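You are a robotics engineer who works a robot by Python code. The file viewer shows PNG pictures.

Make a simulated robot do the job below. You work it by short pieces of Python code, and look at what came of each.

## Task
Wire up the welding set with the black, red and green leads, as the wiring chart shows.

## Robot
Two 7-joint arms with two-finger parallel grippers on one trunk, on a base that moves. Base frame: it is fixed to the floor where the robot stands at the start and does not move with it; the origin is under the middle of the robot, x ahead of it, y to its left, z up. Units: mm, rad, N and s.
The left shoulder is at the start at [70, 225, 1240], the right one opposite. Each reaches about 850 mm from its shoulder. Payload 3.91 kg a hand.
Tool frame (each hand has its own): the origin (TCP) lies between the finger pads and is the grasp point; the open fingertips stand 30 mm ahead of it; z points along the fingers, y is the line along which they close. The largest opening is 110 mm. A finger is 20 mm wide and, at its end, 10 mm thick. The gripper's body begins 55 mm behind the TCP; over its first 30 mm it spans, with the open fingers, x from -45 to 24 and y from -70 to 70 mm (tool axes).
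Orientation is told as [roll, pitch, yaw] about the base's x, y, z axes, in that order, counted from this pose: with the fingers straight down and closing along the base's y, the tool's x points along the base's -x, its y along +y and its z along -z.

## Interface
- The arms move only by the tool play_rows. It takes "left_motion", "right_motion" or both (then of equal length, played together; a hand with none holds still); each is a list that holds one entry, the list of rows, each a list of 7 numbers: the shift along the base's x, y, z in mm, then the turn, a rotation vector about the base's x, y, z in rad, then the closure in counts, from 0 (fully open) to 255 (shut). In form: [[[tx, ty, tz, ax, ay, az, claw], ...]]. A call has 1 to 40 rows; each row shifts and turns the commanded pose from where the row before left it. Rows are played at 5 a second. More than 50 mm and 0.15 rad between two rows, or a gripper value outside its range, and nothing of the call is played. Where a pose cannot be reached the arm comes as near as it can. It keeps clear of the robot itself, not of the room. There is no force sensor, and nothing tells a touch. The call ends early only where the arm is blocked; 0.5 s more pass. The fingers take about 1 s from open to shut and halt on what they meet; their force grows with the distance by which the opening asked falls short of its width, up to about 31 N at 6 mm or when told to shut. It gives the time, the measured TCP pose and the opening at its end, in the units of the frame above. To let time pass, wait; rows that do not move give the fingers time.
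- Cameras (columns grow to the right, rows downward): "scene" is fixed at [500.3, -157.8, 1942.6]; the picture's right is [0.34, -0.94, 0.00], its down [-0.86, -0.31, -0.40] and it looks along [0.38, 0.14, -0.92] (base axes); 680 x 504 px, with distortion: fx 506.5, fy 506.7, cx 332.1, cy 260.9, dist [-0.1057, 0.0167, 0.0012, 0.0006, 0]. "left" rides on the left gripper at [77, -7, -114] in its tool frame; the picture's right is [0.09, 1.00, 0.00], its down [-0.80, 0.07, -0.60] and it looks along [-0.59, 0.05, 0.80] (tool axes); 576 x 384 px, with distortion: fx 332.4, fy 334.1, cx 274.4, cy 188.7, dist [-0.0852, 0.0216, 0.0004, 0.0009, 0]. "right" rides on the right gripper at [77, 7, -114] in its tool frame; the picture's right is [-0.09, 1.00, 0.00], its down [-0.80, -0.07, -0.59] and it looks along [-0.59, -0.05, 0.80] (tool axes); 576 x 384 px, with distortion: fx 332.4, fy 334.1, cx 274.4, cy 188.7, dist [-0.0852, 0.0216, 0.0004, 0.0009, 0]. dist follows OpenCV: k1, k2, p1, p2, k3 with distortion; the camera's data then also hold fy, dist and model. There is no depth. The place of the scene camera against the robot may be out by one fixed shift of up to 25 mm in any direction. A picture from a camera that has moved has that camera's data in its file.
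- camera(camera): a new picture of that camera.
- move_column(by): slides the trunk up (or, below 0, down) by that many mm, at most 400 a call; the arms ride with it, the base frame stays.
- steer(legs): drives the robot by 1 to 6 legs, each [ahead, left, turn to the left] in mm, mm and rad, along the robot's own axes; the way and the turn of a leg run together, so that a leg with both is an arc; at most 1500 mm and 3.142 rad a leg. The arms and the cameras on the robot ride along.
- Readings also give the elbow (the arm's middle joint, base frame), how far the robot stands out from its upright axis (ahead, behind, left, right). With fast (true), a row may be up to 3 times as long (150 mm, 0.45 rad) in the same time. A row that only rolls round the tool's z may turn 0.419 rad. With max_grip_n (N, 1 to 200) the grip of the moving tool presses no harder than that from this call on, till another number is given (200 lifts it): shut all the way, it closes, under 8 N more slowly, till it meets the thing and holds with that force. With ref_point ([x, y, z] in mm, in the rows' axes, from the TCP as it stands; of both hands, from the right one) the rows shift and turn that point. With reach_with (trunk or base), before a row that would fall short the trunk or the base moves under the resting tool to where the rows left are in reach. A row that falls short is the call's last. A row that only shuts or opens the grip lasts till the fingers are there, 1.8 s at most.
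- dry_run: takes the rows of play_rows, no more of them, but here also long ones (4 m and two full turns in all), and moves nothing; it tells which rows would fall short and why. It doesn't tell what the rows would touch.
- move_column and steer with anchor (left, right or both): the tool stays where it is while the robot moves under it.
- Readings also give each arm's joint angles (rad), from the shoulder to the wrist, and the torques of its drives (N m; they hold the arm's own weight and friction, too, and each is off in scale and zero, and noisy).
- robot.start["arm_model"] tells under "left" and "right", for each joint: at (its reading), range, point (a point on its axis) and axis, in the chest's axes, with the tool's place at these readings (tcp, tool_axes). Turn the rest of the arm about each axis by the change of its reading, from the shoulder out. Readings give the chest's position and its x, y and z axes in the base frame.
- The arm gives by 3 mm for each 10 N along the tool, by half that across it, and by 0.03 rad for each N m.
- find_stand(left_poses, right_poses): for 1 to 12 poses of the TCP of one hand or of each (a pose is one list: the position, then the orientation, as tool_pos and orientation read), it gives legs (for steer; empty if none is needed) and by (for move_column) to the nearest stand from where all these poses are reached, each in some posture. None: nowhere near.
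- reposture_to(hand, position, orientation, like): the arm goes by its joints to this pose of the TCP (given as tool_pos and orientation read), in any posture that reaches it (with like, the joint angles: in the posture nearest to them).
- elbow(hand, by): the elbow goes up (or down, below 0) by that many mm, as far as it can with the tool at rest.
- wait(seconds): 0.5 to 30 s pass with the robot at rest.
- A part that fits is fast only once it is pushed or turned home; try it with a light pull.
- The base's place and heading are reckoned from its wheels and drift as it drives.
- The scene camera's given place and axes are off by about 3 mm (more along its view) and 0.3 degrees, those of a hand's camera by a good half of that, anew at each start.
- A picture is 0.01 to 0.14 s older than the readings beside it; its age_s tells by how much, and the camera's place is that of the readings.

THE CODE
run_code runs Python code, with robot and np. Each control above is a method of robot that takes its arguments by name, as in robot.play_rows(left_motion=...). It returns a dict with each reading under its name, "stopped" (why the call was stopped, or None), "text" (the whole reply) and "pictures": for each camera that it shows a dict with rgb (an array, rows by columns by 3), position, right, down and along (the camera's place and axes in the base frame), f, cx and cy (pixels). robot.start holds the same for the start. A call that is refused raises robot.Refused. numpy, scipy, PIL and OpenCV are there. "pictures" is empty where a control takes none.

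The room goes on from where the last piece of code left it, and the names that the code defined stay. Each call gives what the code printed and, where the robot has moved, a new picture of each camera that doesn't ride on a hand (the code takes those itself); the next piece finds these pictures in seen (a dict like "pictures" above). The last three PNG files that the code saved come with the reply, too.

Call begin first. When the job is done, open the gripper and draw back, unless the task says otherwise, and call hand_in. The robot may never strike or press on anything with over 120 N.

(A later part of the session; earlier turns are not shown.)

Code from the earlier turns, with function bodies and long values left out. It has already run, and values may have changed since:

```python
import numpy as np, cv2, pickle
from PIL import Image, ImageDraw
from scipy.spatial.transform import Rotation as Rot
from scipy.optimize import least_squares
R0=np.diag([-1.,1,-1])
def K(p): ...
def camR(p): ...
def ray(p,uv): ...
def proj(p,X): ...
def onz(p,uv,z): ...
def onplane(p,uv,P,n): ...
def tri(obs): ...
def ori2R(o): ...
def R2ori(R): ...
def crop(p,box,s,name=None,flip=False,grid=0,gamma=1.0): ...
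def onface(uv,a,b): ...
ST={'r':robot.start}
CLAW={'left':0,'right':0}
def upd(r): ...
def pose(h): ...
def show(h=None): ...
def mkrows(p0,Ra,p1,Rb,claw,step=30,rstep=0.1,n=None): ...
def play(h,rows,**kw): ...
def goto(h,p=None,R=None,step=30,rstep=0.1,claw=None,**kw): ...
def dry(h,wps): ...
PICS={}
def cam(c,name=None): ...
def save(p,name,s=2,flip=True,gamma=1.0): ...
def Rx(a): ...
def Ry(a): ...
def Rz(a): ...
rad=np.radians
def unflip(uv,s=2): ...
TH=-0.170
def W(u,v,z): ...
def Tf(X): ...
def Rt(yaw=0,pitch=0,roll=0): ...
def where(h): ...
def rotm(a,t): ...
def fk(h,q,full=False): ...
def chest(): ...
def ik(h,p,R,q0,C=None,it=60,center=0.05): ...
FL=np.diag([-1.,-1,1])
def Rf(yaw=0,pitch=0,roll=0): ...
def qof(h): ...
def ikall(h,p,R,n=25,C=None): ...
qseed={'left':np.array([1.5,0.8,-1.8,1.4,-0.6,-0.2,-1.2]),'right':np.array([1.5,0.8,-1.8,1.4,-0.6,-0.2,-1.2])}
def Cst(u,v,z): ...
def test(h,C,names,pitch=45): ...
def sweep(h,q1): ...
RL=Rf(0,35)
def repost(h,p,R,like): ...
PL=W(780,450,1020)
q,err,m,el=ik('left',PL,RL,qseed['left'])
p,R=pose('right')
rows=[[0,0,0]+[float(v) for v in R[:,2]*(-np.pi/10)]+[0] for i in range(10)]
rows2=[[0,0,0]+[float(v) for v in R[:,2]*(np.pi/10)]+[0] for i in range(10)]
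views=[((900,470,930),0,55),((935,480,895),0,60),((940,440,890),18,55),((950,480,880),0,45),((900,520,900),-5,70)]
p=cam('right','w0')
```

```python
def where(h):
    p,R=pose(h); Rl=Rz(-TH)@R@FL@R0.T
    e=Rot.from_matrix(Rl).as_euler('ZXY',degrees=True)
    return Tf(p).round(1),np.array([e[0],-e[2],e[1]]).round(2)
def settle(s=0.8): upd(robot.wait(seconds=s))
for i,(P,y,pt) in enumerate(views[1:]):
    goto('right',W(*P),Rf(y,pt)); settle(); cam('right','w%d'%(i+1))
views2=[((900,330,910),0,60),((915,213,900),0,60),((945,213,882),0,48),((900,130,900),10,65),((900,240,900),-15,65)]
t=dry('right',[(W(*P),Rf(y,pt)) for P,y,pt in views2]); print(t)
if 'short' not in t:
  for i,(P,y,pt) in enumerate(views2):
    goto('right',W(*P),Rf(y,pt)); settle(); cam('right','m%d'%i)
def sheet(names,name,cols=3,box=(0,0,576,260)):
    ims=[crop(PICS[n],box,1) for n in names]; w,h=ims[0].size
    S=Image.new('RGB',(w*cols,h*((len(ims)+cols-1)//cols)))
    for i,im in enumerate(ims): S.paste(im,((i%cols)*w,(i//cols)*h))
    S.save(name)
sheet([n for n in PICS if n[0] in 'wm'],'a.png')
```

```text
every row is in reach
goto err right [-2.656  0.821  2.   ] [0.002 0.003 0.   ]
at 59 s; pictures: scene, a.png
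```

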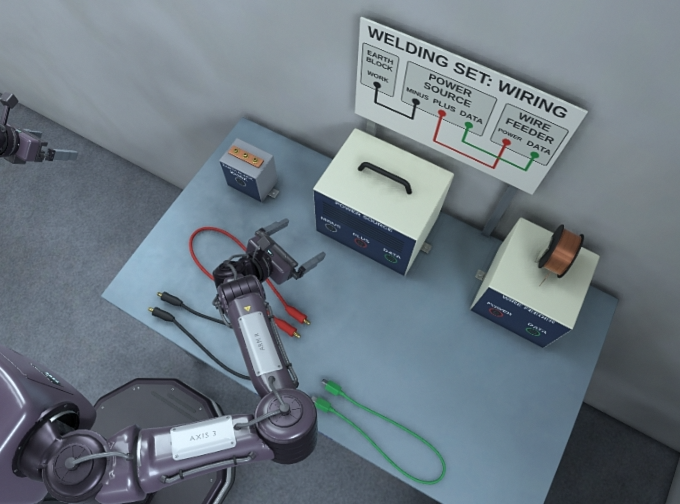

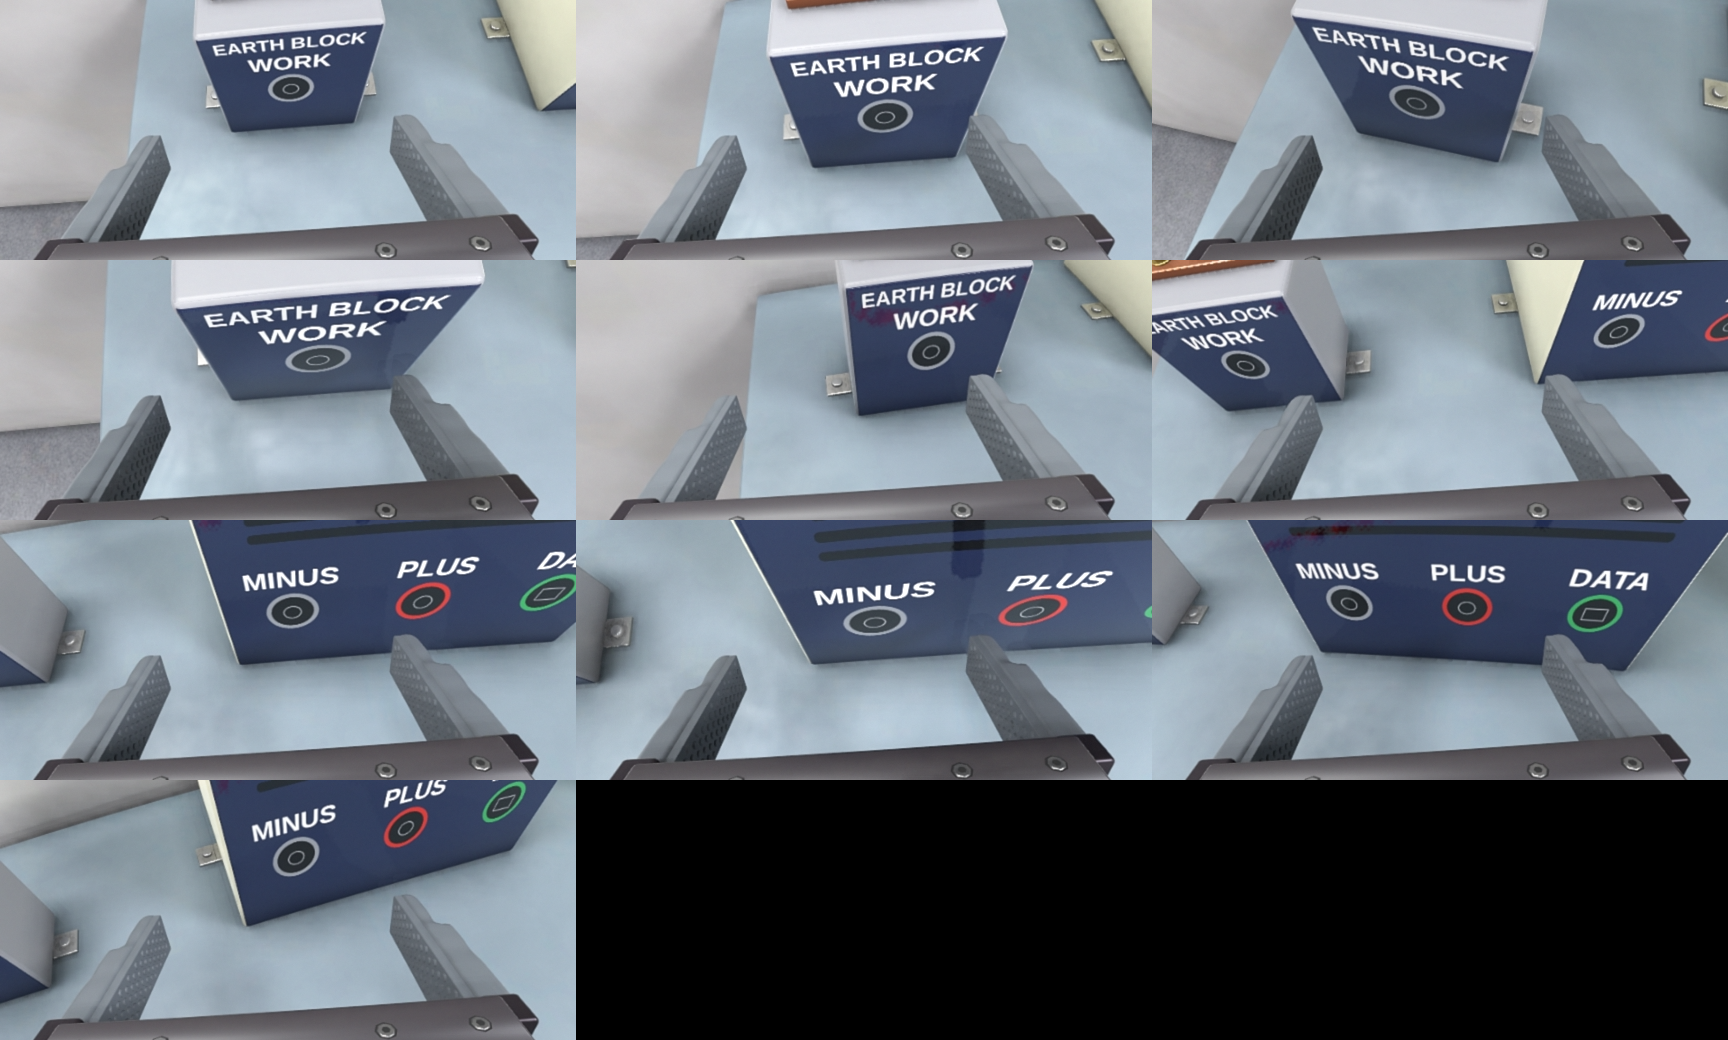

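```python
lib4=r'''
from scipy.ndimage import map_coordinates, gaussian_filter
EU,EV,EZ=W(1,0,0),W(0,1,0),np.array([0,0,1.])
def chan(p,col):
    a=p['rgb'].astype(float)
    return {'w':a.mean(2),'r':a[...,0]-0.3*a[...,2],'g':a[...,1]-0.3*a[...,2]}[col]
def samp(img,uv): return map_coordinates(img,[uv[:,1],uv[:,0]],order=1,mode='nearest')
def ringfit(p,X,col,r=15.5,win=4,angs=None,it=3):
    img=chan(p,col); X=np.array(X,float)
    th=np.radians(np.arange(0,360,5.)) if angs is None else np.radians(angs)
    for k in range(it):
        rr=np.arange(r-win,r+win,0.1); pts=[]
        for t in th:
            d=np.cos(t)*EV+np.sin(t)*EZ
            uv=proj(p,X+rr[:,None]*d)
            if (uv<1).any() or (uv[:,0]>574).any() or (uv[:,1]>382).any(): continue
            s=samp(img,uv); m=s.max(); i=s.argmax()
            lo=s[:i+1].min(); hi=s[i:].min()
            if m-lo<25 or m-hi<25: continue
            a=i
            while a>0 and s[a]>(m+lo)/2: a-=1
            b=i
            while b<len(s)-1 and s[b]>(m+hi)/2: b+=1
            pts.append((t,(rr[a]+rr[b])/2,rr[b]-rr[a]))
        pts=np.array(pts)
        if len(pts)<12: return None
        xy=pts[:,1:2]*np.c_[np.cos(pts[:,0]),np.sin(pts[:,0])]
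        f=least_squares(lambda c:np.linalg.norm(xy-c[:2],axis=1)-c[2],[0,0,r],loss='soft_l1',f_scale=0.15)
        X=X+f.x[0]*EV+f.x[1]*EZ; r=f.x[2]; win=3.5
    return dict(uv=proj(p,X)[0],X=X,r=r,rms=np.sqrt(np.median(f.fun**2)),n=len(pts),w=np.median(pts[:,2]))
'''
open('lib4.py','w').write(lib4); exec(lib4)
guess={'WORK':{'w0':(291,88),'w1':(309,117),'w2':(265,103),'w3':(318,99),'w4':(355,91),'m0':(93,105)},
'MINUS':{'m0':(466,71),'m1':(292,91),'m2':(299,102),'m3':(197,84),'m4':(296,77)},
'PLUS':{'m1':(423,81),'m2':(457,91),'m3':(315,87),'m4':(406,48)},
'DATA':{'m3':(443,93),'m4':(504,22)}}
COL={'WORK':'w','MINUS':'w','PLUS':'r','DATA':'g','POWER':'r','DATA2':'g'}
OBS={}
for s,g in guess.items():
    X,_=tri([(PICS[n],uv) for n,uv in g.items()])
    for n,uv in g.items():
        f=ringfit(PICS[n],onplane(PICS[n],uv,X,EU),COL[s]); OBS[(s,n)]=f['uv']
        print(s,n,f['uv'],Tf(f['X']),'r %.2f rms %.2f n %d w %.2f'%(f['r'],f['rms'],f['n'],f['w']))
    X,e=tri([(PICS[n],OBS[(s,n)]) for n in g]); print('==',s,Tf(X),e)
for n in ['w0','w1','w2','w3','m1','m4']:
    p=PICS[n]; print(p['R'].T@(p['position']-p['tcp']),(p['R'].T@camR(p)).T.ravel())
```

```text
WORK w0 [290.542  88.272] [989.099 460.531 858.022] r 14.62 rms 0.01 n 72 w 3.20
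WORK w1 [308.696 116.779] [989.099 459.748 857.319] r 14.61 rms 0.00 n 72 w 3.20
WORK w2 [264.456 102.9  ] [989.099 458.758 860.037] r 14.59 rms 0.00 n 72 w 3.20
WORK w3 [317.53   99.431] [989.099 460.416 858.432] r 14.60 rms 0.05 n 72 w 3.15
WORK w4 [354.624  91.326] [989.099 459.331 858.416] r 14.55 rms 0.01 n 72 w 3.20
WORK m0 [ 93.539 105.154] [989.099 460.42  856.8  ] r 14.62 rms 0.01 n 72 w 3.20
== WORK [989.343 459.859 857.742] [0.67, 0.45, 1.14, 0.49, 0.75, 0.82]
MINUS m0 [466.122  71.635] [989.423 199.376 856.992] r 14.65 rms 0.05 n 72 w 3.20
MINUS m1 [292.243  91.502] [989.423 199.748 857.425] r 14.61 rms 0.01 n 72 w 3.20
MINUS m2 [298.542 101.625] [989.423 200.166 859.475] r 14.44 rms 0.04 n 72 w 3.10
MINUS m3 [197.061  83.342] [989.423 200.26  858.379] r 14.56 rms 0.03 n 72 w 3.20
MINUS m4 [295.85  77.22] [989.423 200.528 857.235] r 14.64 rms 0.01 n 72 w 3.20
== MINUS [989.425 200.127 857.785] [0.65, 0.44, 0.75, 0.5, 0.62]
PLUS m1 [422.217  81.379] [989.631 119.473 857.482] r 14.61 rms 0.01 n 72 w 3.45
PLUS m2 [455.381  91.112] [989.631 120.524 859.039] r 14.46 rms 0.03 n 72 w 3.50
PLUS m3 [314.527  87.398] [989.631 120.256 858.296] r 14.56 rms 0.04 n 72 w 3.40
PLUS m4 [405.296  47.676] [989.631 120.069 857.207] r 14.63 rms 0.03 n 72 w 3.60
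== PLUS [989.84  119.953 857.655] [0.52, 0.43, 0.45, 0.5]
DATA m3 [441.931  94.162] [989.628  40.192 858.439] r 14.56 rms 0.01 n 72 w 3.30
DATA m4 [503.138  22.52 ] [989.628  39.657 857.407] r 14.65 rms 0.04 n 62 w 3.50
== DATA [989.557  40.1   857.99 ] [0.37, 0.37]
[  77.497    5.841 -115.17 ] [-0.088  0.996 -0.003 -0.8   -0.072 -0.596 -0.594 -0.05   0.803]
[  74.982    7.747 -114.787] [-0.088  0.996  0.001 -0.801 -0.071 -0.595 -0.592 -0.053  0.804]
[  76.594    6.929 -116.523] [-0.087  0.996 -0.001 -0.801 -0.071 -0.594 -0.592 -0.051  0.804]
[  76.212    5.506 -114.504] [-0.087  0.996 -0.    -0.801 -0.07  -0.595 -0.592 -0.051  0.804]
[  75.821    6.679 -113.417] [-0.086  0.996  0.001 -0.801 -0.068 -0.594 -0.592 -0.052  0.804]
[  75.676    6.353 -114.61 ] [-0.087  0.996 -0.001 -0.799 -0.071 -0.597 -0.594 -0.051  0.803]
at 59 s; pictures: none, as the robot has not moved
```

```python
names=[n for n in PICS if n[0] in 'wm']
off=np.mean([PICS[n]['R'].T@(PICS[n]['position']-PICS[n]['tcp']) for n in PICS if n not in()],0)
Roff=Rot.from_matrix([PICS[n]['R'].T@camR(PICS[n]) for n in PICS]).mean().as_matrix()
print(off,Roff.T)
def withpose(p,pos,R):
    q=dict(p);q['position']=pos;q['right'],q['down'],q['along']=R.T;return q
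def src(p,mode,h='right'):
    if mode=='cam': return np.array(p['position']),camR(p)
    if mode=='tcp': return p['tcp']+p['R']@off,p['R']@Roff
    if mode=='fk':
        s=p['state'];t,R=fk(h,np.array(s[h+'_joint angles']));c=np.array(s['chest position']);Rc=np.array(s['chest axes']).T
        u,_,vt=np.linalg.svd(Rc@R);R=u@vt
        return Rc@t+c+R@off,R@Roff
    if mode=='avg':
        a,b=src(p,'cam'),src(p,'tcp'); return (a[0]+b[0])/2,Rot.from_matrix([a[1],b[1]]).mean().as_matrix()
socks=list(guess)
for mode in ['cam','tcp','fk','avg']:
  for he in (0,1):
    def res(x):
        out=[]
        for (s,n),uv in OBS.items():
            pos,R=src(PICS[n],mode)
            if he: pos=pos+R@x[12:15];R=R@Rot.from_rotvec(x[15:18]).as_matrix()
            out+=list(proj(withpose(PICS[n],pos,R),x[3*socks.index(s):3*socks.index(s)+3])[0]-uv)
        return np.r_[out,x[12:15]/1.5,x[15:18]/0.003]
    x0=np.r_[np.concatenate([W(989.5,v,857.8) for v in (460,200,120,40)]),np.zeros(6)]
    f=least_squares(res,x0,x_scale=np.r_[np.ones(15),.003,.003,.003])
    print(mode,he,'rms px',np.sqrt(np.mean(f.fun[:-6]**2)).round(2),Tf(f.x[:12].reshape(4,3)).round(1).tolist(),f.x[12:])
for n in names:
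    a,b,c=[src(PICS[n],m) for m in('cam','tcp','fk')]
    print(n,Tf(a[0]-c[0]),Tf(b[0]-c[0]),1000*Rot.from_matrix(a[1]@c[1].T).as_rotvec(),1000*Rot.from_matrix(b[1]@c[1].T).as_rotvec())
```

```text
[  76.387    6.756 -114.679] [[-0.088  0.996 -0.   ]
 [-0.801 -0.071 -0.595]
 [-0.592 -0.052  0.804]]
cam 0 rms px 0.72 [[989.5, 459.9, 857.6], [989.7, 200.1, 857.6], [990.0, 119.9, 857.6], [989.7, 40.0, 857.9]] [0. 0. 0. 0. 0. 0.]
cam 1 rms px 0.58 [[990.0, 461.5, 857.5], [990.3, 201.8, 857.4], [990.6, 121.8, 857.5], [990.6, 41.9, 857.6]] [-1.359 -0.34   1.074  0.001 -0.001 -0.   ]
tcp 0 rms px 0.86 [[989.7, 459.9, 858.2], [989.7, 199.5, 858.2], [989.2, 119.3, 859.2], [990.1, 39.8, 859.0]] [0. 0. 0. 0. 0. 0.]
tcp 1 rms px 0.74 [[991.0, 460.5, 859.5], [990.8, 200.0, 859.7], [990.3, 120.1, 860.8], [990.5, 41.0, 861.3]] [-1.083 -1.206 -0.144  0.003  0.002 -0.   ]
fk 0 rms px 1.1 [[988.0, 459.6, 860.2], [986.1, 199.3, 861.6], [985.3, 120.0, 862.6], [985.0, 41.9, 863.2]] [0. 0. 0. 0. 0. 0.]
fk 1 rms px 0.95 [[988.6, 457.7, 861.1], [986.5, 197.3, 862.5], [985.5, 118.1, 863.4], [984.4, 40.3, 864.4]] [ 1.716 -0.844 -0.778  0.    -0.     0.003]
avg 0 rms px 0.65 [[989.6, 459.9, 857.9], [989.7, 199.8, 857.9], [989.6, 119.6, 858.4], [989.9, 39.9, 858.5]] [0. 0. 0. 0. 0. 0.]
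avg 1 rms px 0.54 [[990.5, 461.0, 858.5], [990.6, 200.9, 858.6], [990.4, 121.0, 859.2], [990.5, 41.5, 859.4]] [-1.217 -0.78   0.473  0.002  0.    -0.   ]
w0 [ 2.436  0.724 -1.97 ] [ 2.203 -0.194 -3.158] [-2.072  4.526  1.405] [-1.163  1.973  3.422]
w1 [ 1.909  0.61  -2.597] [ 2.708  1.6   -1.434] [0.379 4.895 2.004] [-0.461  5.075  1.205]
w2 [1.994 0.19  0.019] [ 3.262  0.788 -1.209] [ 0.105  3.003 -1.521] [ 1.185  3.539 -1.499]
w3 [ 2.012 -0.098 -2.901] [ 2.011 -1.347 -2.649] [-1.712  1.794 -0.942] [-0.689  1.588 -1.799]
w4 [ 1.155 -0.927 -3.112] [ 2.88   0.483 -2.975] [3.011 2.706 1.865] [ 2.331  5.346 -0.216]
m0 [ 2.159  1.292 -2.56 ] [ 2.28   1.395 -2.116] [ 0.162  3.813 -0.297] [ 0.007  1.408 -1.991]
m1 [ 3.299  2.023 -2.325] [ 2.491  1.949 -1.201] [-1.87   3.122  2.244] [-0.635  3.534 -0.407]
m2 [ 3.944  0.808 -3.045] [ 3.173 -0.624 -1.342] [-0.108  0.523 -0.404] [0.092 1.423 0.938]
m3 [ 2.251 -0.087 -1.268] [ 3.071 -0.756 -0.528] [ 0.316  1.043 -1.77 ] [-0.36   2.585  0.727]
m4 [ 2.371  0.696 -3.788] [ 2.494  0.247 -3.112] [-1.069  4.046  0.903] [-1.292  1.374  1.099]
at 59 s; pictures: none, as the robot has not moved
```

```python
OFF={'right':(off,Roff)}
def avgpose(p,h):
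    if h not in OFF: return p
    o,Ro=OFF[h]; pos=(np.array(p['position'])+p['tcp']+p['R']@o)/2; Rc=Rot.from_matrix([camR(p),p['R']@Ro]).mean().as_matrix()
    q=withpose(p,pos,Rc); q['R']=Rc@Ro.T; q['tcp']=pos-q['R']@o; q['raw']=p; return q
def look(h,name,s=0.8):
    if s: settle(s)
    p=avgpose(cam(h),h); p['hand']=h; PICS[name]=p; return p
v3=[((700,300,930),30,40),((640,400,890),50,30),((640,400,885),98,45),((640,420,885),98,25)]
t=dry('right',[(W(*P),Rf(y,pt)) for P,y,pt in v3]); print(t)
if 'short' not in t:
  for i,(P,y,pt) in enumerate(v3):
    goto('right',W(*P),Rf(y,pt)); look('right','k%d'%i)
  sheet(['k0','k1','k2','k3'],'a.png',2); show('right')
```

```text
every row is in reach
right [701.0, 305.9, 885.0] [0.006, 0.438, -1.599] gap 110.0 q [1.662, 0.791, -1.796, 2.14, -0.984, 0.115, -1.922] elbow [557.0, -58.0, 1173.7]
t 70.5 base [338.5, 411.7, -0.164] chest [340.3, 410.7, 1158.6] out [550.0, 265.0, 587.0, 493.0]
at 71 s; pictures: scene, a.png
```

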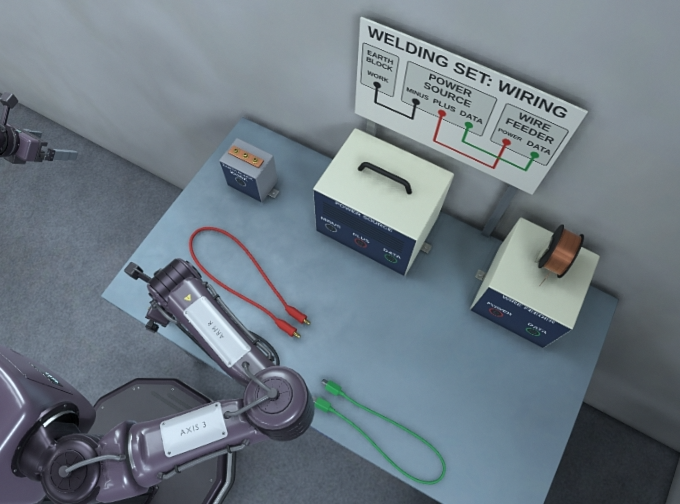

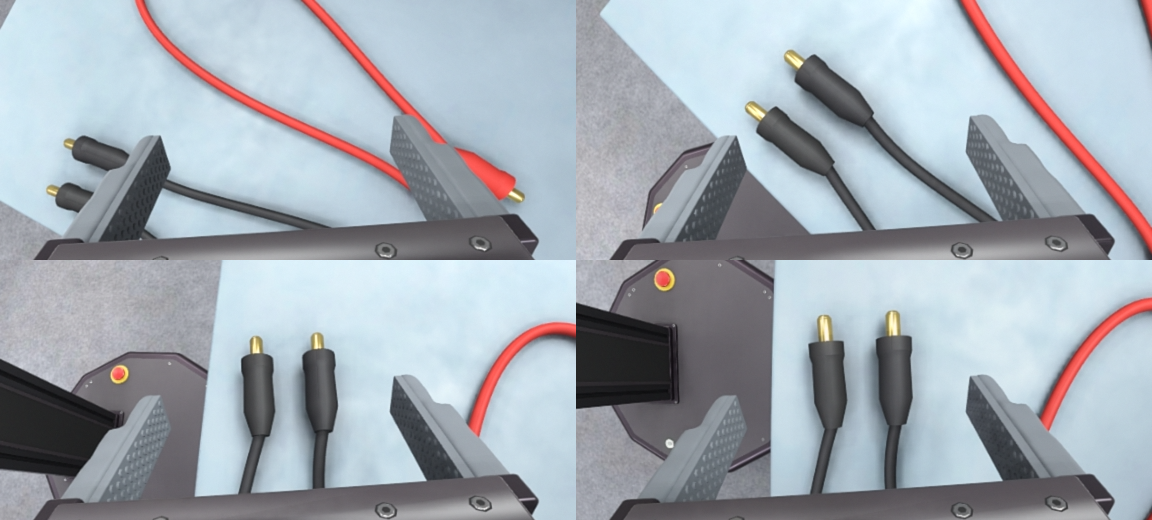

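```python
k=PICS
tipA,e=tri([(k['k0'],(64.5,142.5)),(k['k1'],(211,52)),(k['k2'],(316.5,73)),(k['k3'],(316.5,50.5))]);print(Tf(tipA),e)
tipB,e=tri([(k['k0'],(47,188)),(k['k1'],(171.5,103)),(k['k2'],(256,76.5)),(k['k3'],(248,55.5))]);print(Tf(tipB),e)
rA,e=tri([(k['k1'],(293,121)),(k['k2'],(320.5,170)),(k['k3'],(319,164))]);print(Tf(rA),e)
rB,e=tri([(k['k1'],(252,168)),(k['k2'],(260.5,174)),(k['k3'],(254,167))]);print(Tf(rB),e)
def rectify(p,O,ex,ey,xr,yr,res=0.1):
    xs=np.arange(xr[0],xr[1],res);ys=np.arange(yr[0],yr[1],res)
    G=O+xs[None,:,None]*ex+ys[:,None,None]*ey
    Xc=(G.reshape(-1,3)-p['position'])@camR(p);x=Xc[:,0]/Xc[:,2];y=Xc[:,1]/Xc[:,2];r2=x*x+y*y;d=p['dist']
    f=1+d[0]*r2+d[1]*r2*r2;xd=x*f+2*d[2]*x*y+d[3]*(r2+2*x*x);yd=y*f+d[2]*(r2+2*y*y)+2*d[3]*x*y
    mx=(xd*p['f']+p['cx']).reshape(len(ys),len(xs)).astype(np.float32);my=(yd*p['fy']+p['cy']).reshape(len(ys),len(xs)).astype(np.float32)
    return cv2.remap(p['rgb'],mx,my,cv2.INTER_CUBIC)
def gridimg(a,xr,yr,res,step=10):
    im=Image.fromarray(a);d=ImageDraw.Draw(im)
    for x in range(int(np.ceil(xr[0]/step))*step,int(xr[1]),step):
        X=(x-xr[0])/res; d.line([(X,0),(X,im.size[1])],fill=(255,255,0)); d.text((X+2,2),str(x),fill=(255,0,0))
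    for y in range(int(np.ceil(yr[0]/step))*step,int(yr[1]),step):
        Y=(y-yr[0])/res; d.line([(0,Y),(im.size[0],Y)],fill=(255,255,0)); d.text((2,Y+2),str(y),fill=(255,0,0))
    return im
def axview(p,tip,a,xr=(-90,10),yr=(-20,20),res=0.08):
    vw=tip-35*a-p['position']; n=np.cross(vw,a);n/=np.linalg.norm(n)
    return gridimg(rectify(p,tip,a,n,xr,yr,res),xr,yr,res)
def stack(ims,name):
    S=Image.new('RGB',(max(i.size[0] for i in ims),sum(i.size[1] for i in ims)));y=0
    for i in ims: S.paste(i,(0,y));y+=i.size[1]
    S.save(name)
def unit(v): return np.array(v,float)/np.linalg.norm(v)
stack([axview(k[n],tipA,unit(tipA-rA)) for n in('k1','k2','k3')],'a.png')
```

```text
[657.39  483.622 811.829] [1.41, 0.14, 0.79, 0.75]
[616.889 478.706 813.19 ] [0.9, 0.47, 0.92, 0.37]
[664.08  416.314 816.861] [1.16, 0.59, 0.66]
[625.227 412.338 814.666] [0.47, 1.39, 0.93]
at 71 s; pictures: a.png
```

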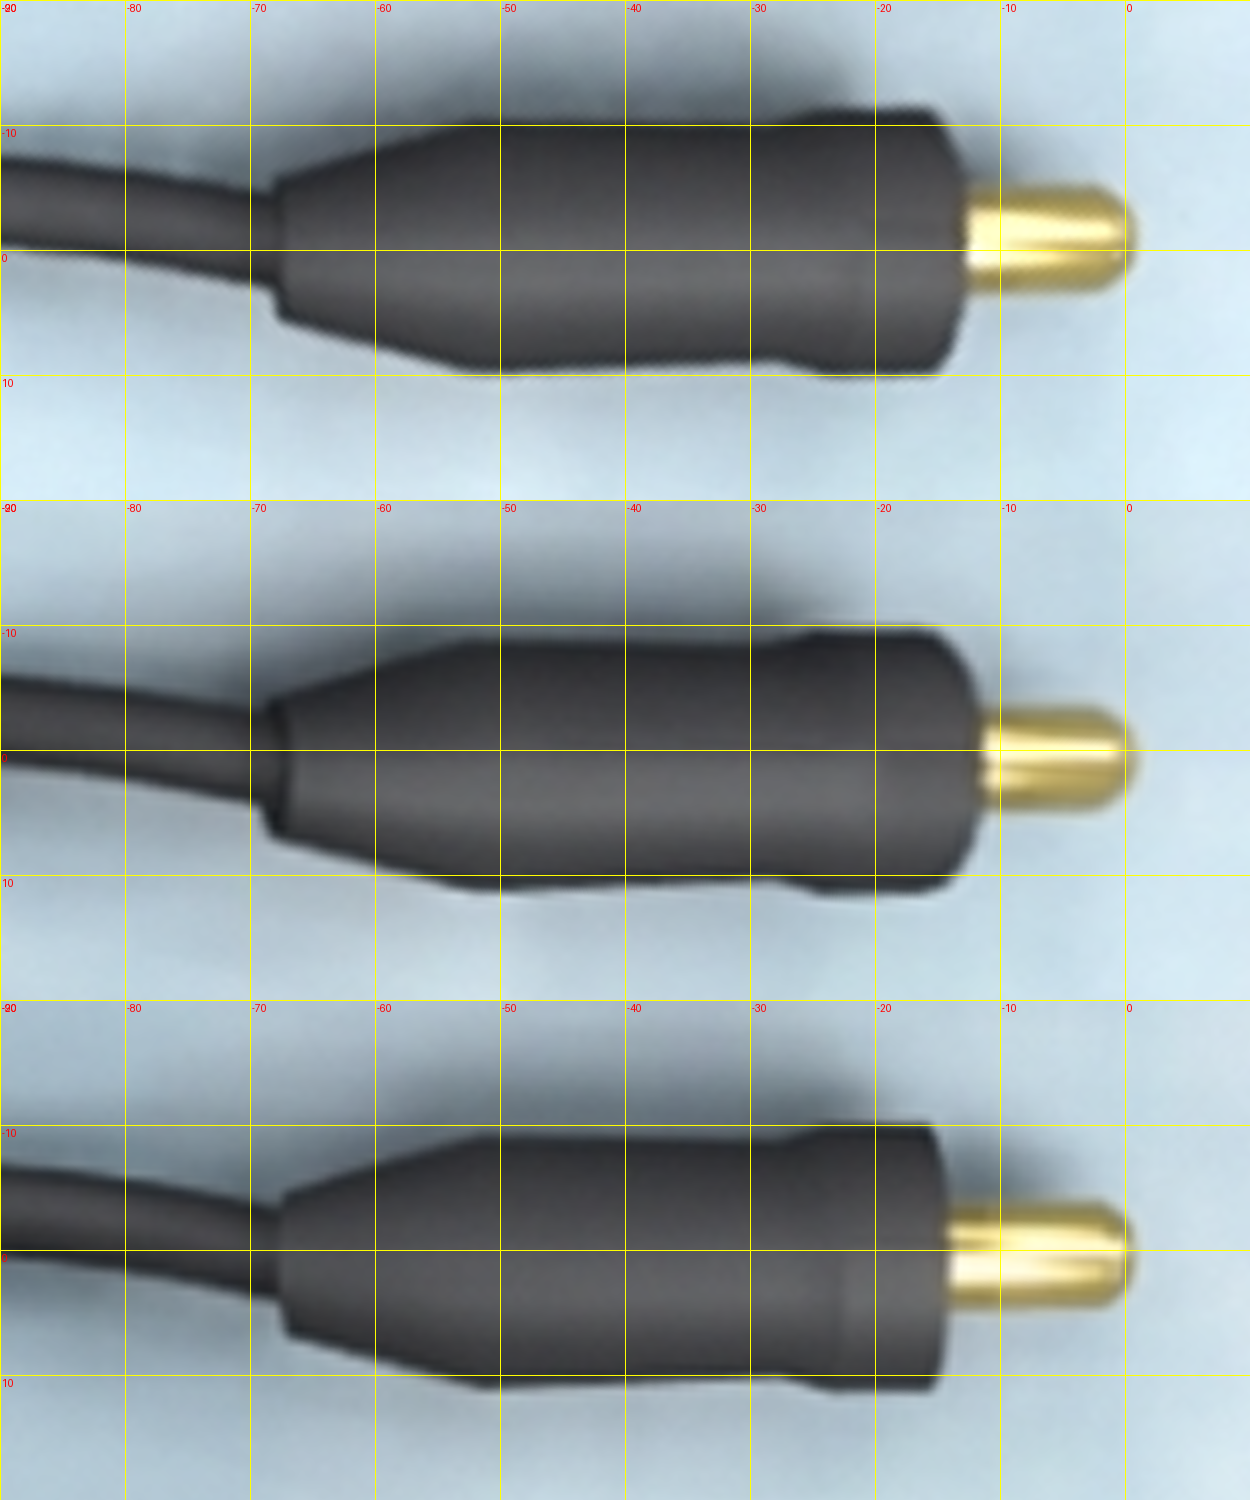

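```python
lib5=r'''
PROF_S=np.array([-68,-52,-28,-24.5,-16.]);PROF_R=np.array([5.6,10.1,9.5,10.65,10.65])
def plug_pts(tip,a,cpos):
    "outline points and outward normals of the round plug; part 0 body, 1 pin"
    P=[];N=[];part=[]
    def fr(s):
        C=tip+s*a; vw=unit(C-cpos); n=unit(np.cross(vw,a)); m=np.cross(a,n)
        if m@vw>0: m=-m
        return C,n,m,vw
    for s in list(np.arange(-66,-53,2.))+list(np.arange(-50,-29,2.))+list(np.arange(-23,-17,1.)):
        C,n,m,vw=fr(s); r=np.interp(s,PROF_S,PROF_R)
        for sg in(1,-1): P.append(C+sg*r*n);N.append(sg*n);part.append(0)
    C,n,m,vw=fr(-16); c=vw@a; hid=max(0,9.8*c/np.sqrt(1-c*c))
    for s in np.arange(-15+hid,-3.4,1.):
        C2,n2,_,_=fr(s)
        for sg in(1,-1): P.append(C2+sg*4.1*n2);N.append(sg*n2);part.append(1)
    mm=m if c>0 else -m
    for t in np.radians([-75,-65,-55,-45,-35,35,45,55,65,75]):
        P.append(C+10.65*(np.sin(t)*n+np.cos(t)*mm)); w=unit(a-c*vw); N.append(unit(np.cos(t)*w+abs(c)*np.sin(t)*n));part.append(2)
    C,n,m,vw=fr(-3.2); c=vw@a; w=unit(a-c*vw)
    for t in np.radians(np.arange(-60,61,12.)):
        nn=np.cos(t)*w+np.sin(t)*n; rr=nn-(nn@a)*a
        P.append(C+0.9*rr/max(np.linalg.norm(rr),0.3)+3.2*nn);N.append(nn);part.append(3)
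    return np.array(P),np.array(N),np.array(part)
def lin(p): return (p['rgb']/255.)**1.0*255
def find_edges(p,P,N,win=3.0,thr=22):
    uv=proj(p,P); d=proj(p,P+0.3*N)-uv; d/=np.linalg.norm(d,axis=1)[:,None]
    ts=np.arange(-win-2,win+2.01,0.1); img=lin(p); out=np.full(len(P),np.nan); ins=np.zeros((len(P),3))
    for i in range(len(P)):
        q=uv[i]+ts[:,None]*d[i]
        if q.min()<0 or q[:,0].max()>img.shape[1]-1 or q[:,1].max()>img.shape[0]-1: continue
        s=np.stack([map_coordinates(img[...,c],[q[:,1],q[:,0]],order=1) for c in range(3)],1)
        g=np.linalg.norm(s[14:]-s[:-14],axis=1); tg_=ts[7:-7]; g2=np.where(np.abs(tg_)<=win,g*np.exp(-0.5*(tg_/(1.5*win))**2),0)
        j=g2.argmax()
        if g[j]<thr or abs(tg_[j])>win-0.15: continue
        lo=max(0,j-10);hi=min(len(g),j+11); w=np.clip(g[lo:hi]-0.6*g[j],0,None)
        out[i]=(w*tg_[lo:hi]).sum()/w.sum(); ins[i]=s[max(0,j+7-15)]
    return uv+out[:,None]*d,d,ins
def fit_plug(pics,tip,a,prior=None,masks=None,wins=(4,3,2),model=None,verbose=True):
    model=model or plug_pts
    tip=np.array(tip,float);a=unit(a); tip0,a0=tip.copy(),a.copy()
    for win in wins:
        data=[]
        for j,p in enumerate(pics):
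            P,N,part=model(tip,a,np.array(p['position'])); e,d,ins=find_edges(p,P,N,win); ok=np.isfinite(e[:,0])
            if masks and masks[j] is not None: ok&=masks[j](P,part,(P-tip)@a)
            data.append((p,P[ok],e[ok],d[ok],part[ok]))
        e1=unit(np.cross(EZ,a));e2=np.cross(a,e1);c0=tip-30*a
        def tf(x):
            Rm=Rot.from_rotvec(x[3]*e1+x[4]*e2).as_matrix(); return Rm,c0+x[:3]-Rm@c0
        def res(x):
            Rm,t=tf(x); out=[((proj(p,P@Rm.T+t)-e)*d).sum(1) for p,P,e,d,_ in data if len(P)]
            out=np.concatenate(out); out=np.sign(out)*np.sqrt(2*0.3**2*(np.sqrt(1+(out/0.3)**2)-1))
            pr=prior(Rm@tip+t,Rm@a) if prior else np.r_[(Rm@tip+t-tip0)/30,(Rm@a-a0)/0.5]
            return np.r_[out,pr]
        f=least_squares(res,np.zeros(5),x_scale=[1,1,1,.02,.02]); Rm,t=tf(f.x)
        tip=Rm@tip+t;a=Rm@a
    if verbose:
        for p,P,e,d,part in data:
            r=((proj(p,P@Rm.T+t)-e)*d).sum(1); print('  n',len(r),'med|r| %.2f'%np.median(np.abs(r)),'bias by part',[round(float(np.median(r[part==q])),2) if (part==q).any() else None for q in range(4)])
    return tip,a
def ang(a):
    b=Tf(a); return np.degrees([np.arctan2(b[1],b[0]),np.arcsin(b[2])]).round(2)
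def overlay(p,P,s=6,pad=25,extra=None):
    uv=proj(p,P); x0,y0=np.floor(uv.min(0)-pad).astype(int);x1,y1=np.ceil(uv.max(0)+pad).astype(int)
    im=crop(p,(x0,y0,x1,y1),s,gamma=0.75);d=ImageDraw.Draw(im)
    for u in uv:
        X,Y=(u-[x0,y0]+.5)*s; d.ellipse([X-1.5,Y-1.5,X+1.5,Y+1.5],fill=(255,255,0))
    if extra is not None:
        for u in proj(p,extra):
            X,Y=(u-[x0,y0]+.5)*s; d.ellipse([X-1.5,Y-1.5,X+1.5,Y+1.5],fill=(255,0,255))
    return im
def hstack(ims,name):
    S=Image.new('RGB',(sum(i.size[0] for i in ims),max(i.size[1] for i in ims)));x=0
    for i in ims: S.paste(i,(x,0));x+=i.size[0]
    S.save(name)
'''
open('lib5.py','w').write(lib5); exec(lib5)
ps=[k[n] for n in('k1','k2','k3')]
tA,aA=fit_plug(ps,tipA,tipA-rA);print(Tf(tA),ang(aA))
tB,aB=fit_plug(ps,tipB,tipB-rB);print(Tf(tB),ang(aB))
hstack([overlay(p,plug_pts(tA,aA,p['position'])[0]) for p in ps],'a.png')
p=k['k3']
def intool(p,uv,y):
    X=onplane(p,uv,p['tcp']+p['R'][:,1]*y,p['R'][:,1]); return p['R'].T@(X-p['tcp'])
for uv,y in [((160,135.5),-55),((170.3,167),-55),((393.3,116.5),55),((389.7,150.5),55)]: print(intool(p,uv,y))
for n,uv in [('w0',(232,131.5)),('w1',(236,166.5)),('w3',(233,139.5)),('m1',(240,143.5))]:
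    print(n,Tf(onplane(k[n],uv,W(989.7,0,0),EU)))
```

```text
n 52 med|r| 1.47 bias by part [1.66, 1.0, -0.58, 1.0]
  n 83 med|r| 0.22 bias by part [-0.25, -0.21, 0.48, -0.03]
  n 80 med|r| 0.28 bias by part [-0.34, -0.02, -0.03, -0.55]
[658.045 483.981 811.088] [96.14 -2.65]
  n 74 med|r| 1.59 bias by part [1.47, 1.13, -0.12, 0.66]
  n 83 med|r| 0.55 bias by part [-0.14, 0.11, 0.35, -0.07]
  n 82 med|r| 0.32 bias by part [-0.41, -0.14, -0.0, -0.4]
[616.982 479.245 812.263] [97.15  1.84]
[  7.577 -55.     28.58 ]
[-10.858 -55.     29.021]
[ 9.76  55.    24.109]
[-7.44  55.    23.226]
w0 [989.7   512.977 801.227]
w1 [989.7   512.912 801.445]
w3 [989.7   512.799 802.79 ]
m1 [989.7   241.792 801.595]
at 71 s; pictures: a.png
```

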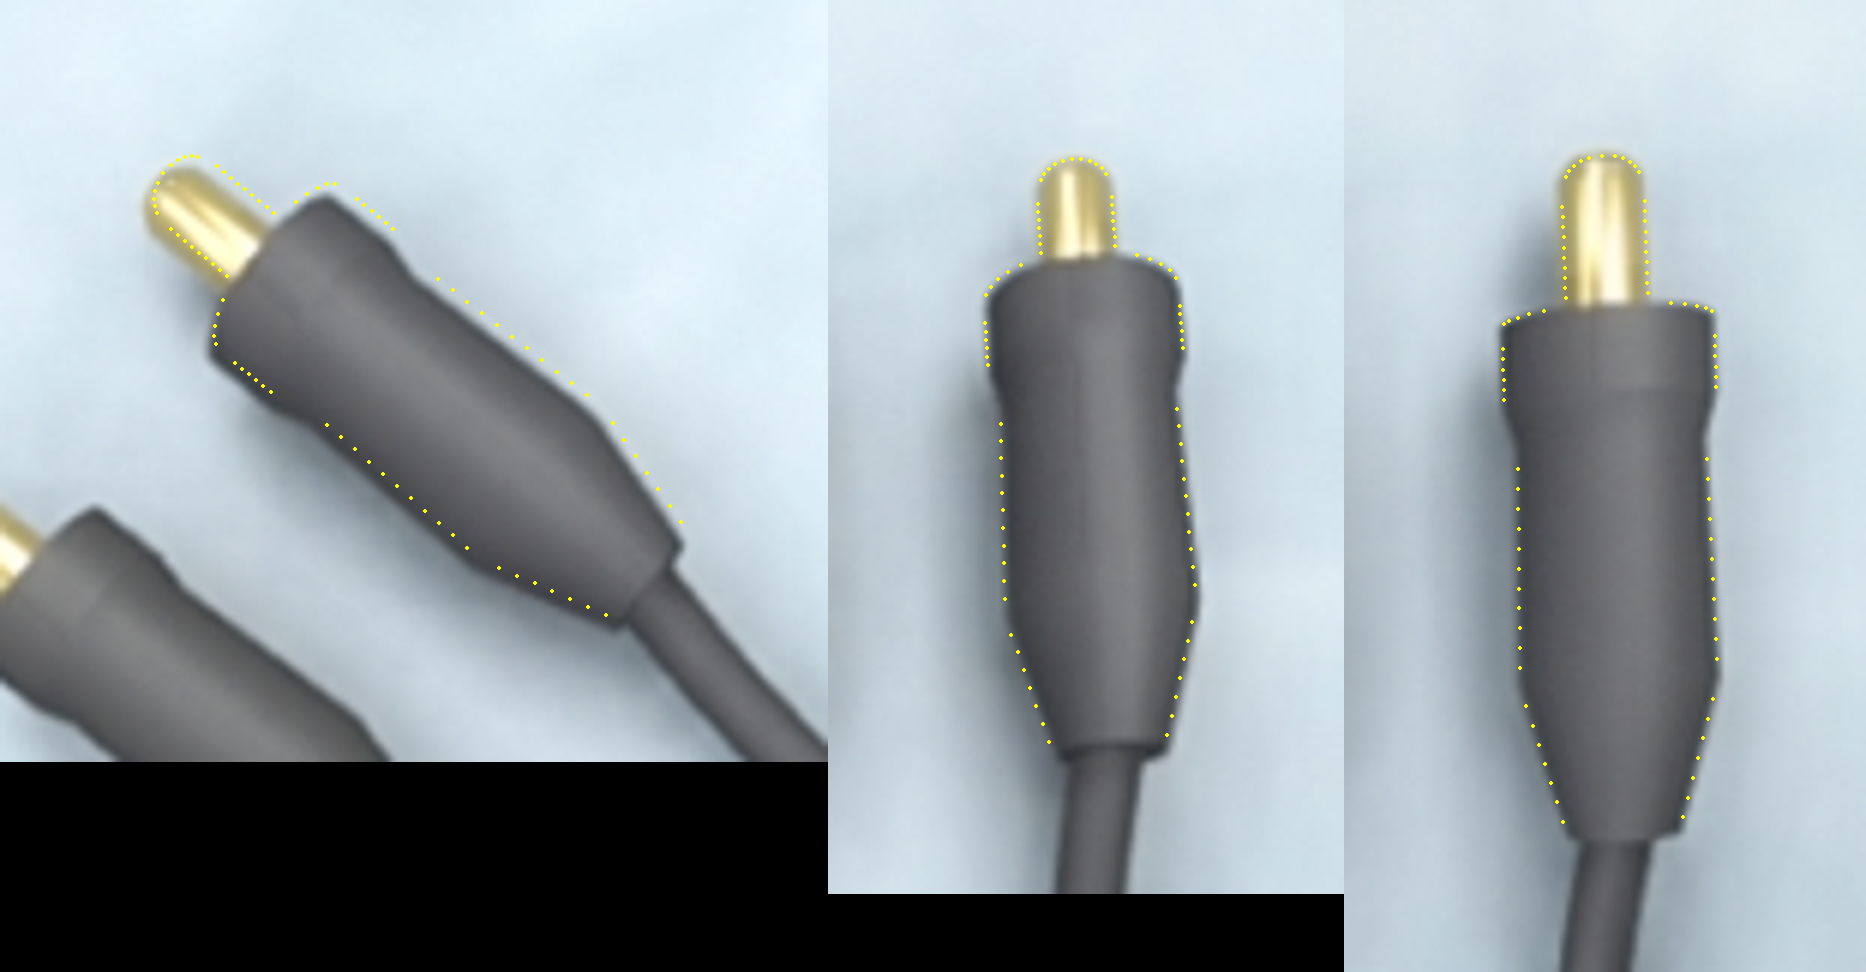

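```python
ZT=802.0
HE={'right':np.array([-1.1,-0.4,0.3]),'left':np.zeros(3)}
def look(h,name,s=0.8):
    if s: settle(s)
    p=avgpose(cam(h),h); p['hand']=h
    p['position']=np.array(p['position'])+camR(p)@HE[h]
    PICS[name]=p; return p
def claw_for(gap): return int(round(255*(1-gap/110.)))
def grip(h,c,**kw):
    r=play(h,[[0,0,0,0,0,0,c]],**kw); print('gap',r[h+'_finger_gap']); return r
def fwd(yaw): return Rz(TH+rad(yaw))@np.array([1.,0,0])
def grasp_pose(tip,yaw,s=-56,clear=2.0,pitch=45):
    P=tip+s*fwd(yaw); P[2]=ZT+clear+30*np.cos(rad(pitch))+10*np.sin(rad(pitch)); return P,Rf(yaw,pitch)
G,RG=grasp_pose(tA,96.3)
grip('right',claw_for(30))
print(dry('right',[(G+[0,0,35],RG),(G,RG),(G+[0,0,60],RG),(W(800,400,900),Rf(62,45)),(W(890,300,900),Rf(34,45)),(W(900,200,880),Rf(0,45)),(W(950,200,878),Rf(0,45))]))
goto('right',G+[0,0,30],RG); p=look('right','h0'); print(where('right'),Tf(G))
def flat(z): return lambda t,a: np.array([(t[2]-z)/0.2,a[2]/0.005])
t_,a_=fit_plug([p],tA,aA,prior=flat(812.3),masks=[lambda P,part,s:s>-50]); print(Tf(t_),ang(a_))
save(p,'a.png',flip=False)
```

```text
gap 30.1
every row is in reach
(array([664.7, 428. , 863.1]), array([96.55, 44.98,  0.2 ])) [664.19  428.319 832.284]
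  n 67 med|r| 0.23 bias by part [-0.22, -0.32, -0.06, 0.12]
[656.245 483.995 812.323] [96.29 -0.05]
at 75 s; pictures: scene, a.png
```

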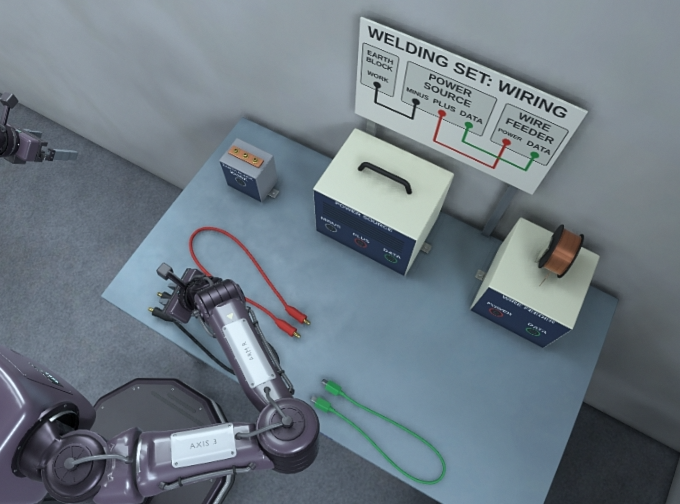

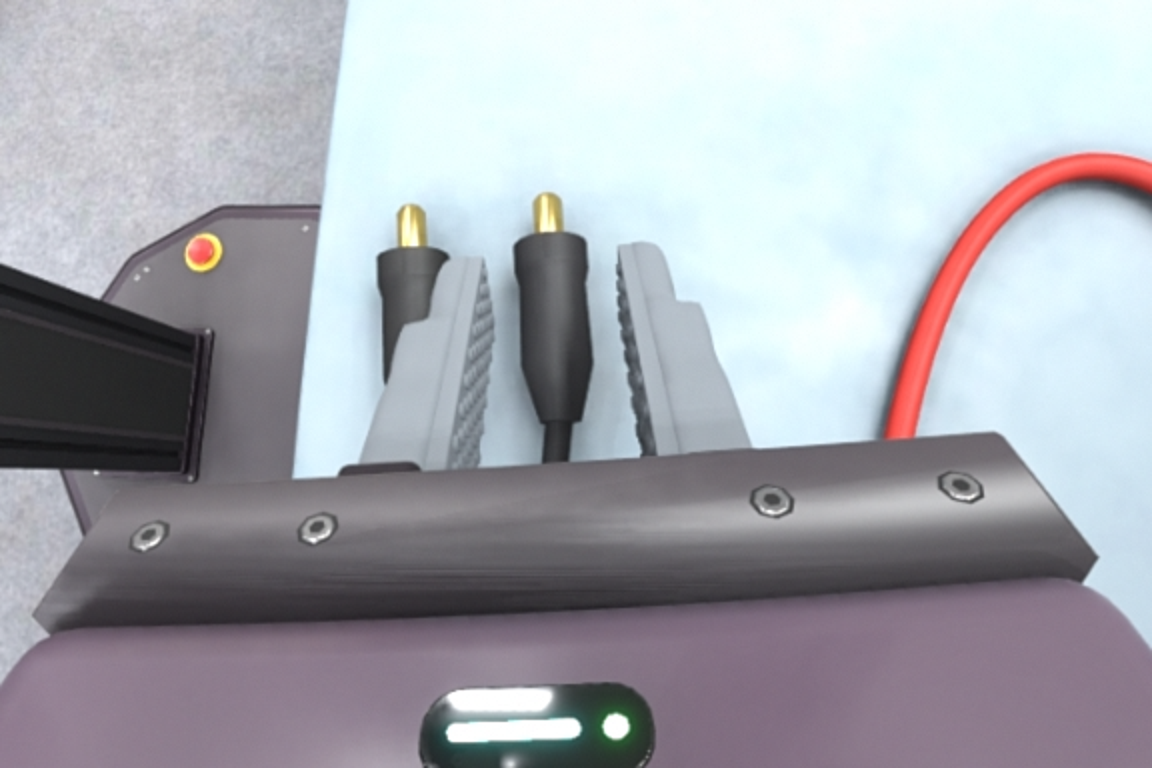

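```python
G,RG=grasp_pose((t_+tA)/2*0+t_,96.3,clear=1.5)
goto('right',G+[0,0,8],RG,step=10); settle(); print(where('right'))
goto('right',G,RG,step=4); p=look('right','h1'); print(where('right'),Tf(G))
t1,a1=fit_plug([p],t_,a_,prior=flat(812.3),masks=[lambda P,part,s:s>-25]); print(Tf(t1),ang(a1))
print('in tool',p['R'].T@(t1-p['tcp']),p['R'].T@a1)
save(p,'a.png',flip=False)
```

```text
(array([663.5, 427.1, 838.4]), array([96.55, 44.98,  0.2 ]))
(array([661.7, 428.9, 832.7]), array([96.05, 45.15, -0.24])) [662.39  428.333 831.784]
  n 49 med|r| 0.27 bias by part [-0.24, -0.3, -0.12, 0.17]
[655.88  484.573 812.312] [96.53 -0.05]
in tool [25.363  0.869 53.493] [ 0.704 -0.009  0.71 ]
at 78 s; pictures: scene, a.png
```

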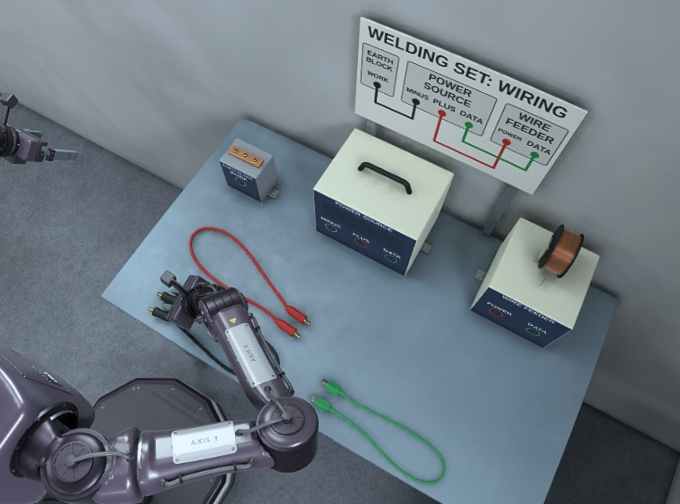

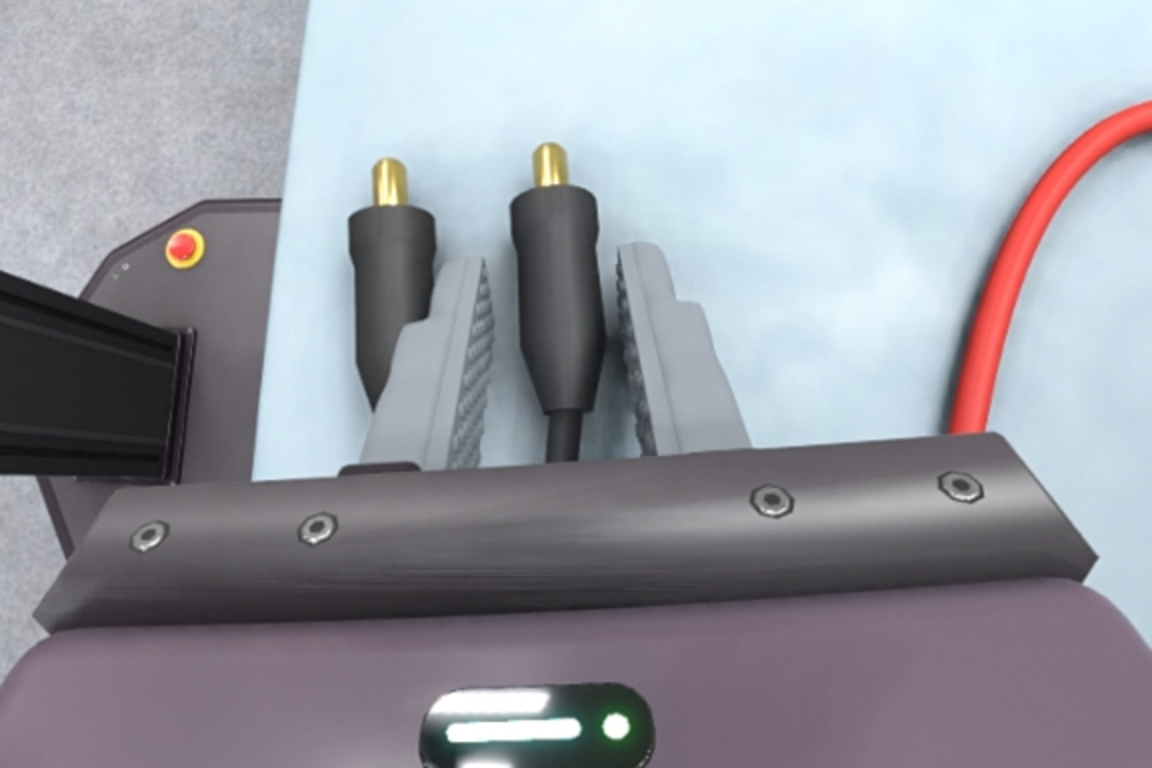

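```python
def nudge(h,du=0,dv=0,dz=0,n=1,rv=(0,0,0),**kw):
    d=W(du,dv,dz)/n; r_=W(*rv)/n
    return play(h,[[float(x) for x in list(d)+list(r_)]+[CLAW[h]]]*n,**kw)
print(ST['r']['right_joint torques'])
for i in range(4):
    nudge('right',dz=-1); p=look('right','h2')
    t2,a2=fit_plug([p],t1,a1,prior=flat(812.3),masks=[lambda P,part,s:s>-25],verbose=False)
    tB2,aB2=fit_plug([p],tB,aB,prior=flat(812.3),masks=[lambda P,part,s:s>-25],verbose=False)
    print(i,where('right'),Tf(p['tcp']),'tip px',proj(p,t2),'sep px',np.linalg.norm(proj(p,t2)-proj(p,tB2)).round(2),ST['r']['right_joint torques'])
save(p,'a.png',flip=False)
```

```text
[9.78, 0.56, 9.93, 2.17, 1.33, 0.38, -0.1]
0 (array([661.8, 429.3, 831.1]), array([96.05, 45.15, -0.12])) [661.25  428.995 831.339] tip px [[273.51   71.672]] sep px 80.46 [9.82, 0.61, 9.91, 2.24, 1.32, 0.41, -0.12]
1 (array([662.3, 427.8, 829.9]), array([95.99, 45.15, -0.24])) [661.466 428.935 829.644] tip px [[273.403  71.456]] sep px 81.06 [9.85, 0.37, 9.92, 2.19, 1.31, 0.4, -0.14]
2 (array([660.8, 427.1, 829.3]), array([96.1 , 45.21, -0.24])) [660.565 427.645 828.637] tip px [[274.835  69.235]] sep px 81.75 [9.82, 0.3, 9.89, 2.31, 1.32, 0.4, -0.13]
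3 (array([660.8, 427.1, 829.3]), array([96.01, 45.21, -0.28])) [660.571 427.646 828.636] tip px [[274.792  69.205]] sep px 81.77 [9.74, 0.45, 9.8, 2.26, 1.33, 0.39, -0.11]
at 83 s; pictures: scene, a.png
```

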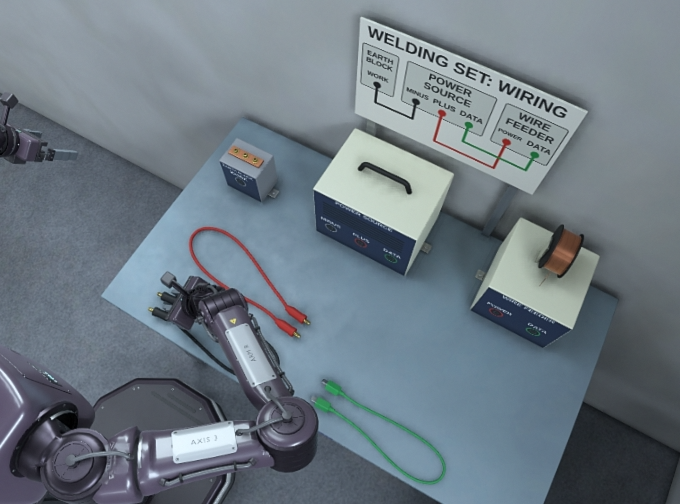

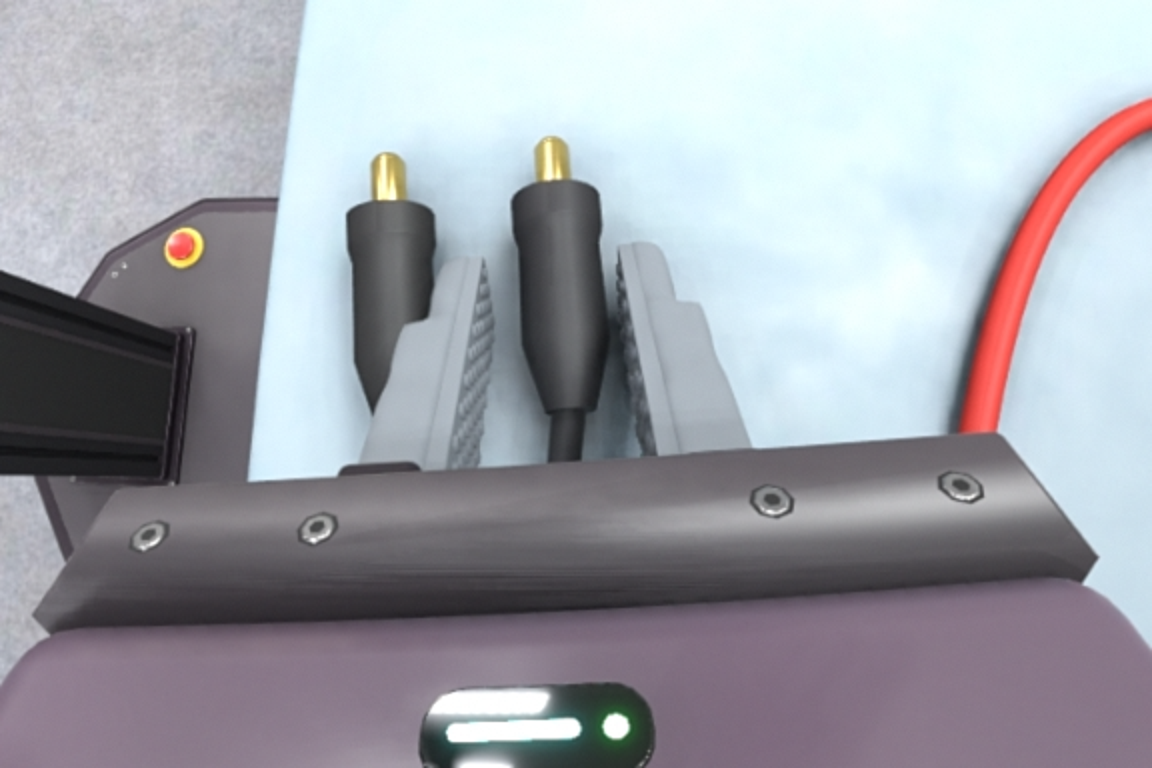

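```python
for i in range(2):
    nudge('right',dz=-0.8); p=look('right','h2')
    t2,a2=fit_plug([p],t1,a1,prior=flat(812.3),masks=[lambda P,part,s:s>-25],verbose=False)
    tB2,aB2=fit_plug([p],tB,aB,prior=flat(812.3),masks=[lambda P,part,s:s>-25],verbose=False)
    print(i,where('right'),Tf(p['tcp']),'tip px',proj(p,t2),'sep px',np.linalg.norm(proj(p,t2)-proj(p,tB2)).round(2),ST['r']['right_joint torques'])
```

```text
0 (array([660.9, 427.2, 829.2]), array([96.03, 45.21, -0.2 ])) [660.671 427.657 828.497] tip px [[274.718  69.115]] sep px 81.79 [9.47, 0.36, 9.21, 2.05, 1.06, 0.26, -0.13]
1 (array([661. , 427.1, 829.1]), array([96.11, 45.32, -0.12])) [661.07  427.722 828.839] tip px [[274.688  69.146]] sep px 81.65 [8.92, 0.34, 8.02, 1.62, 0.74, -0.03, -0.16]
at 85 s; pictures: scene
```

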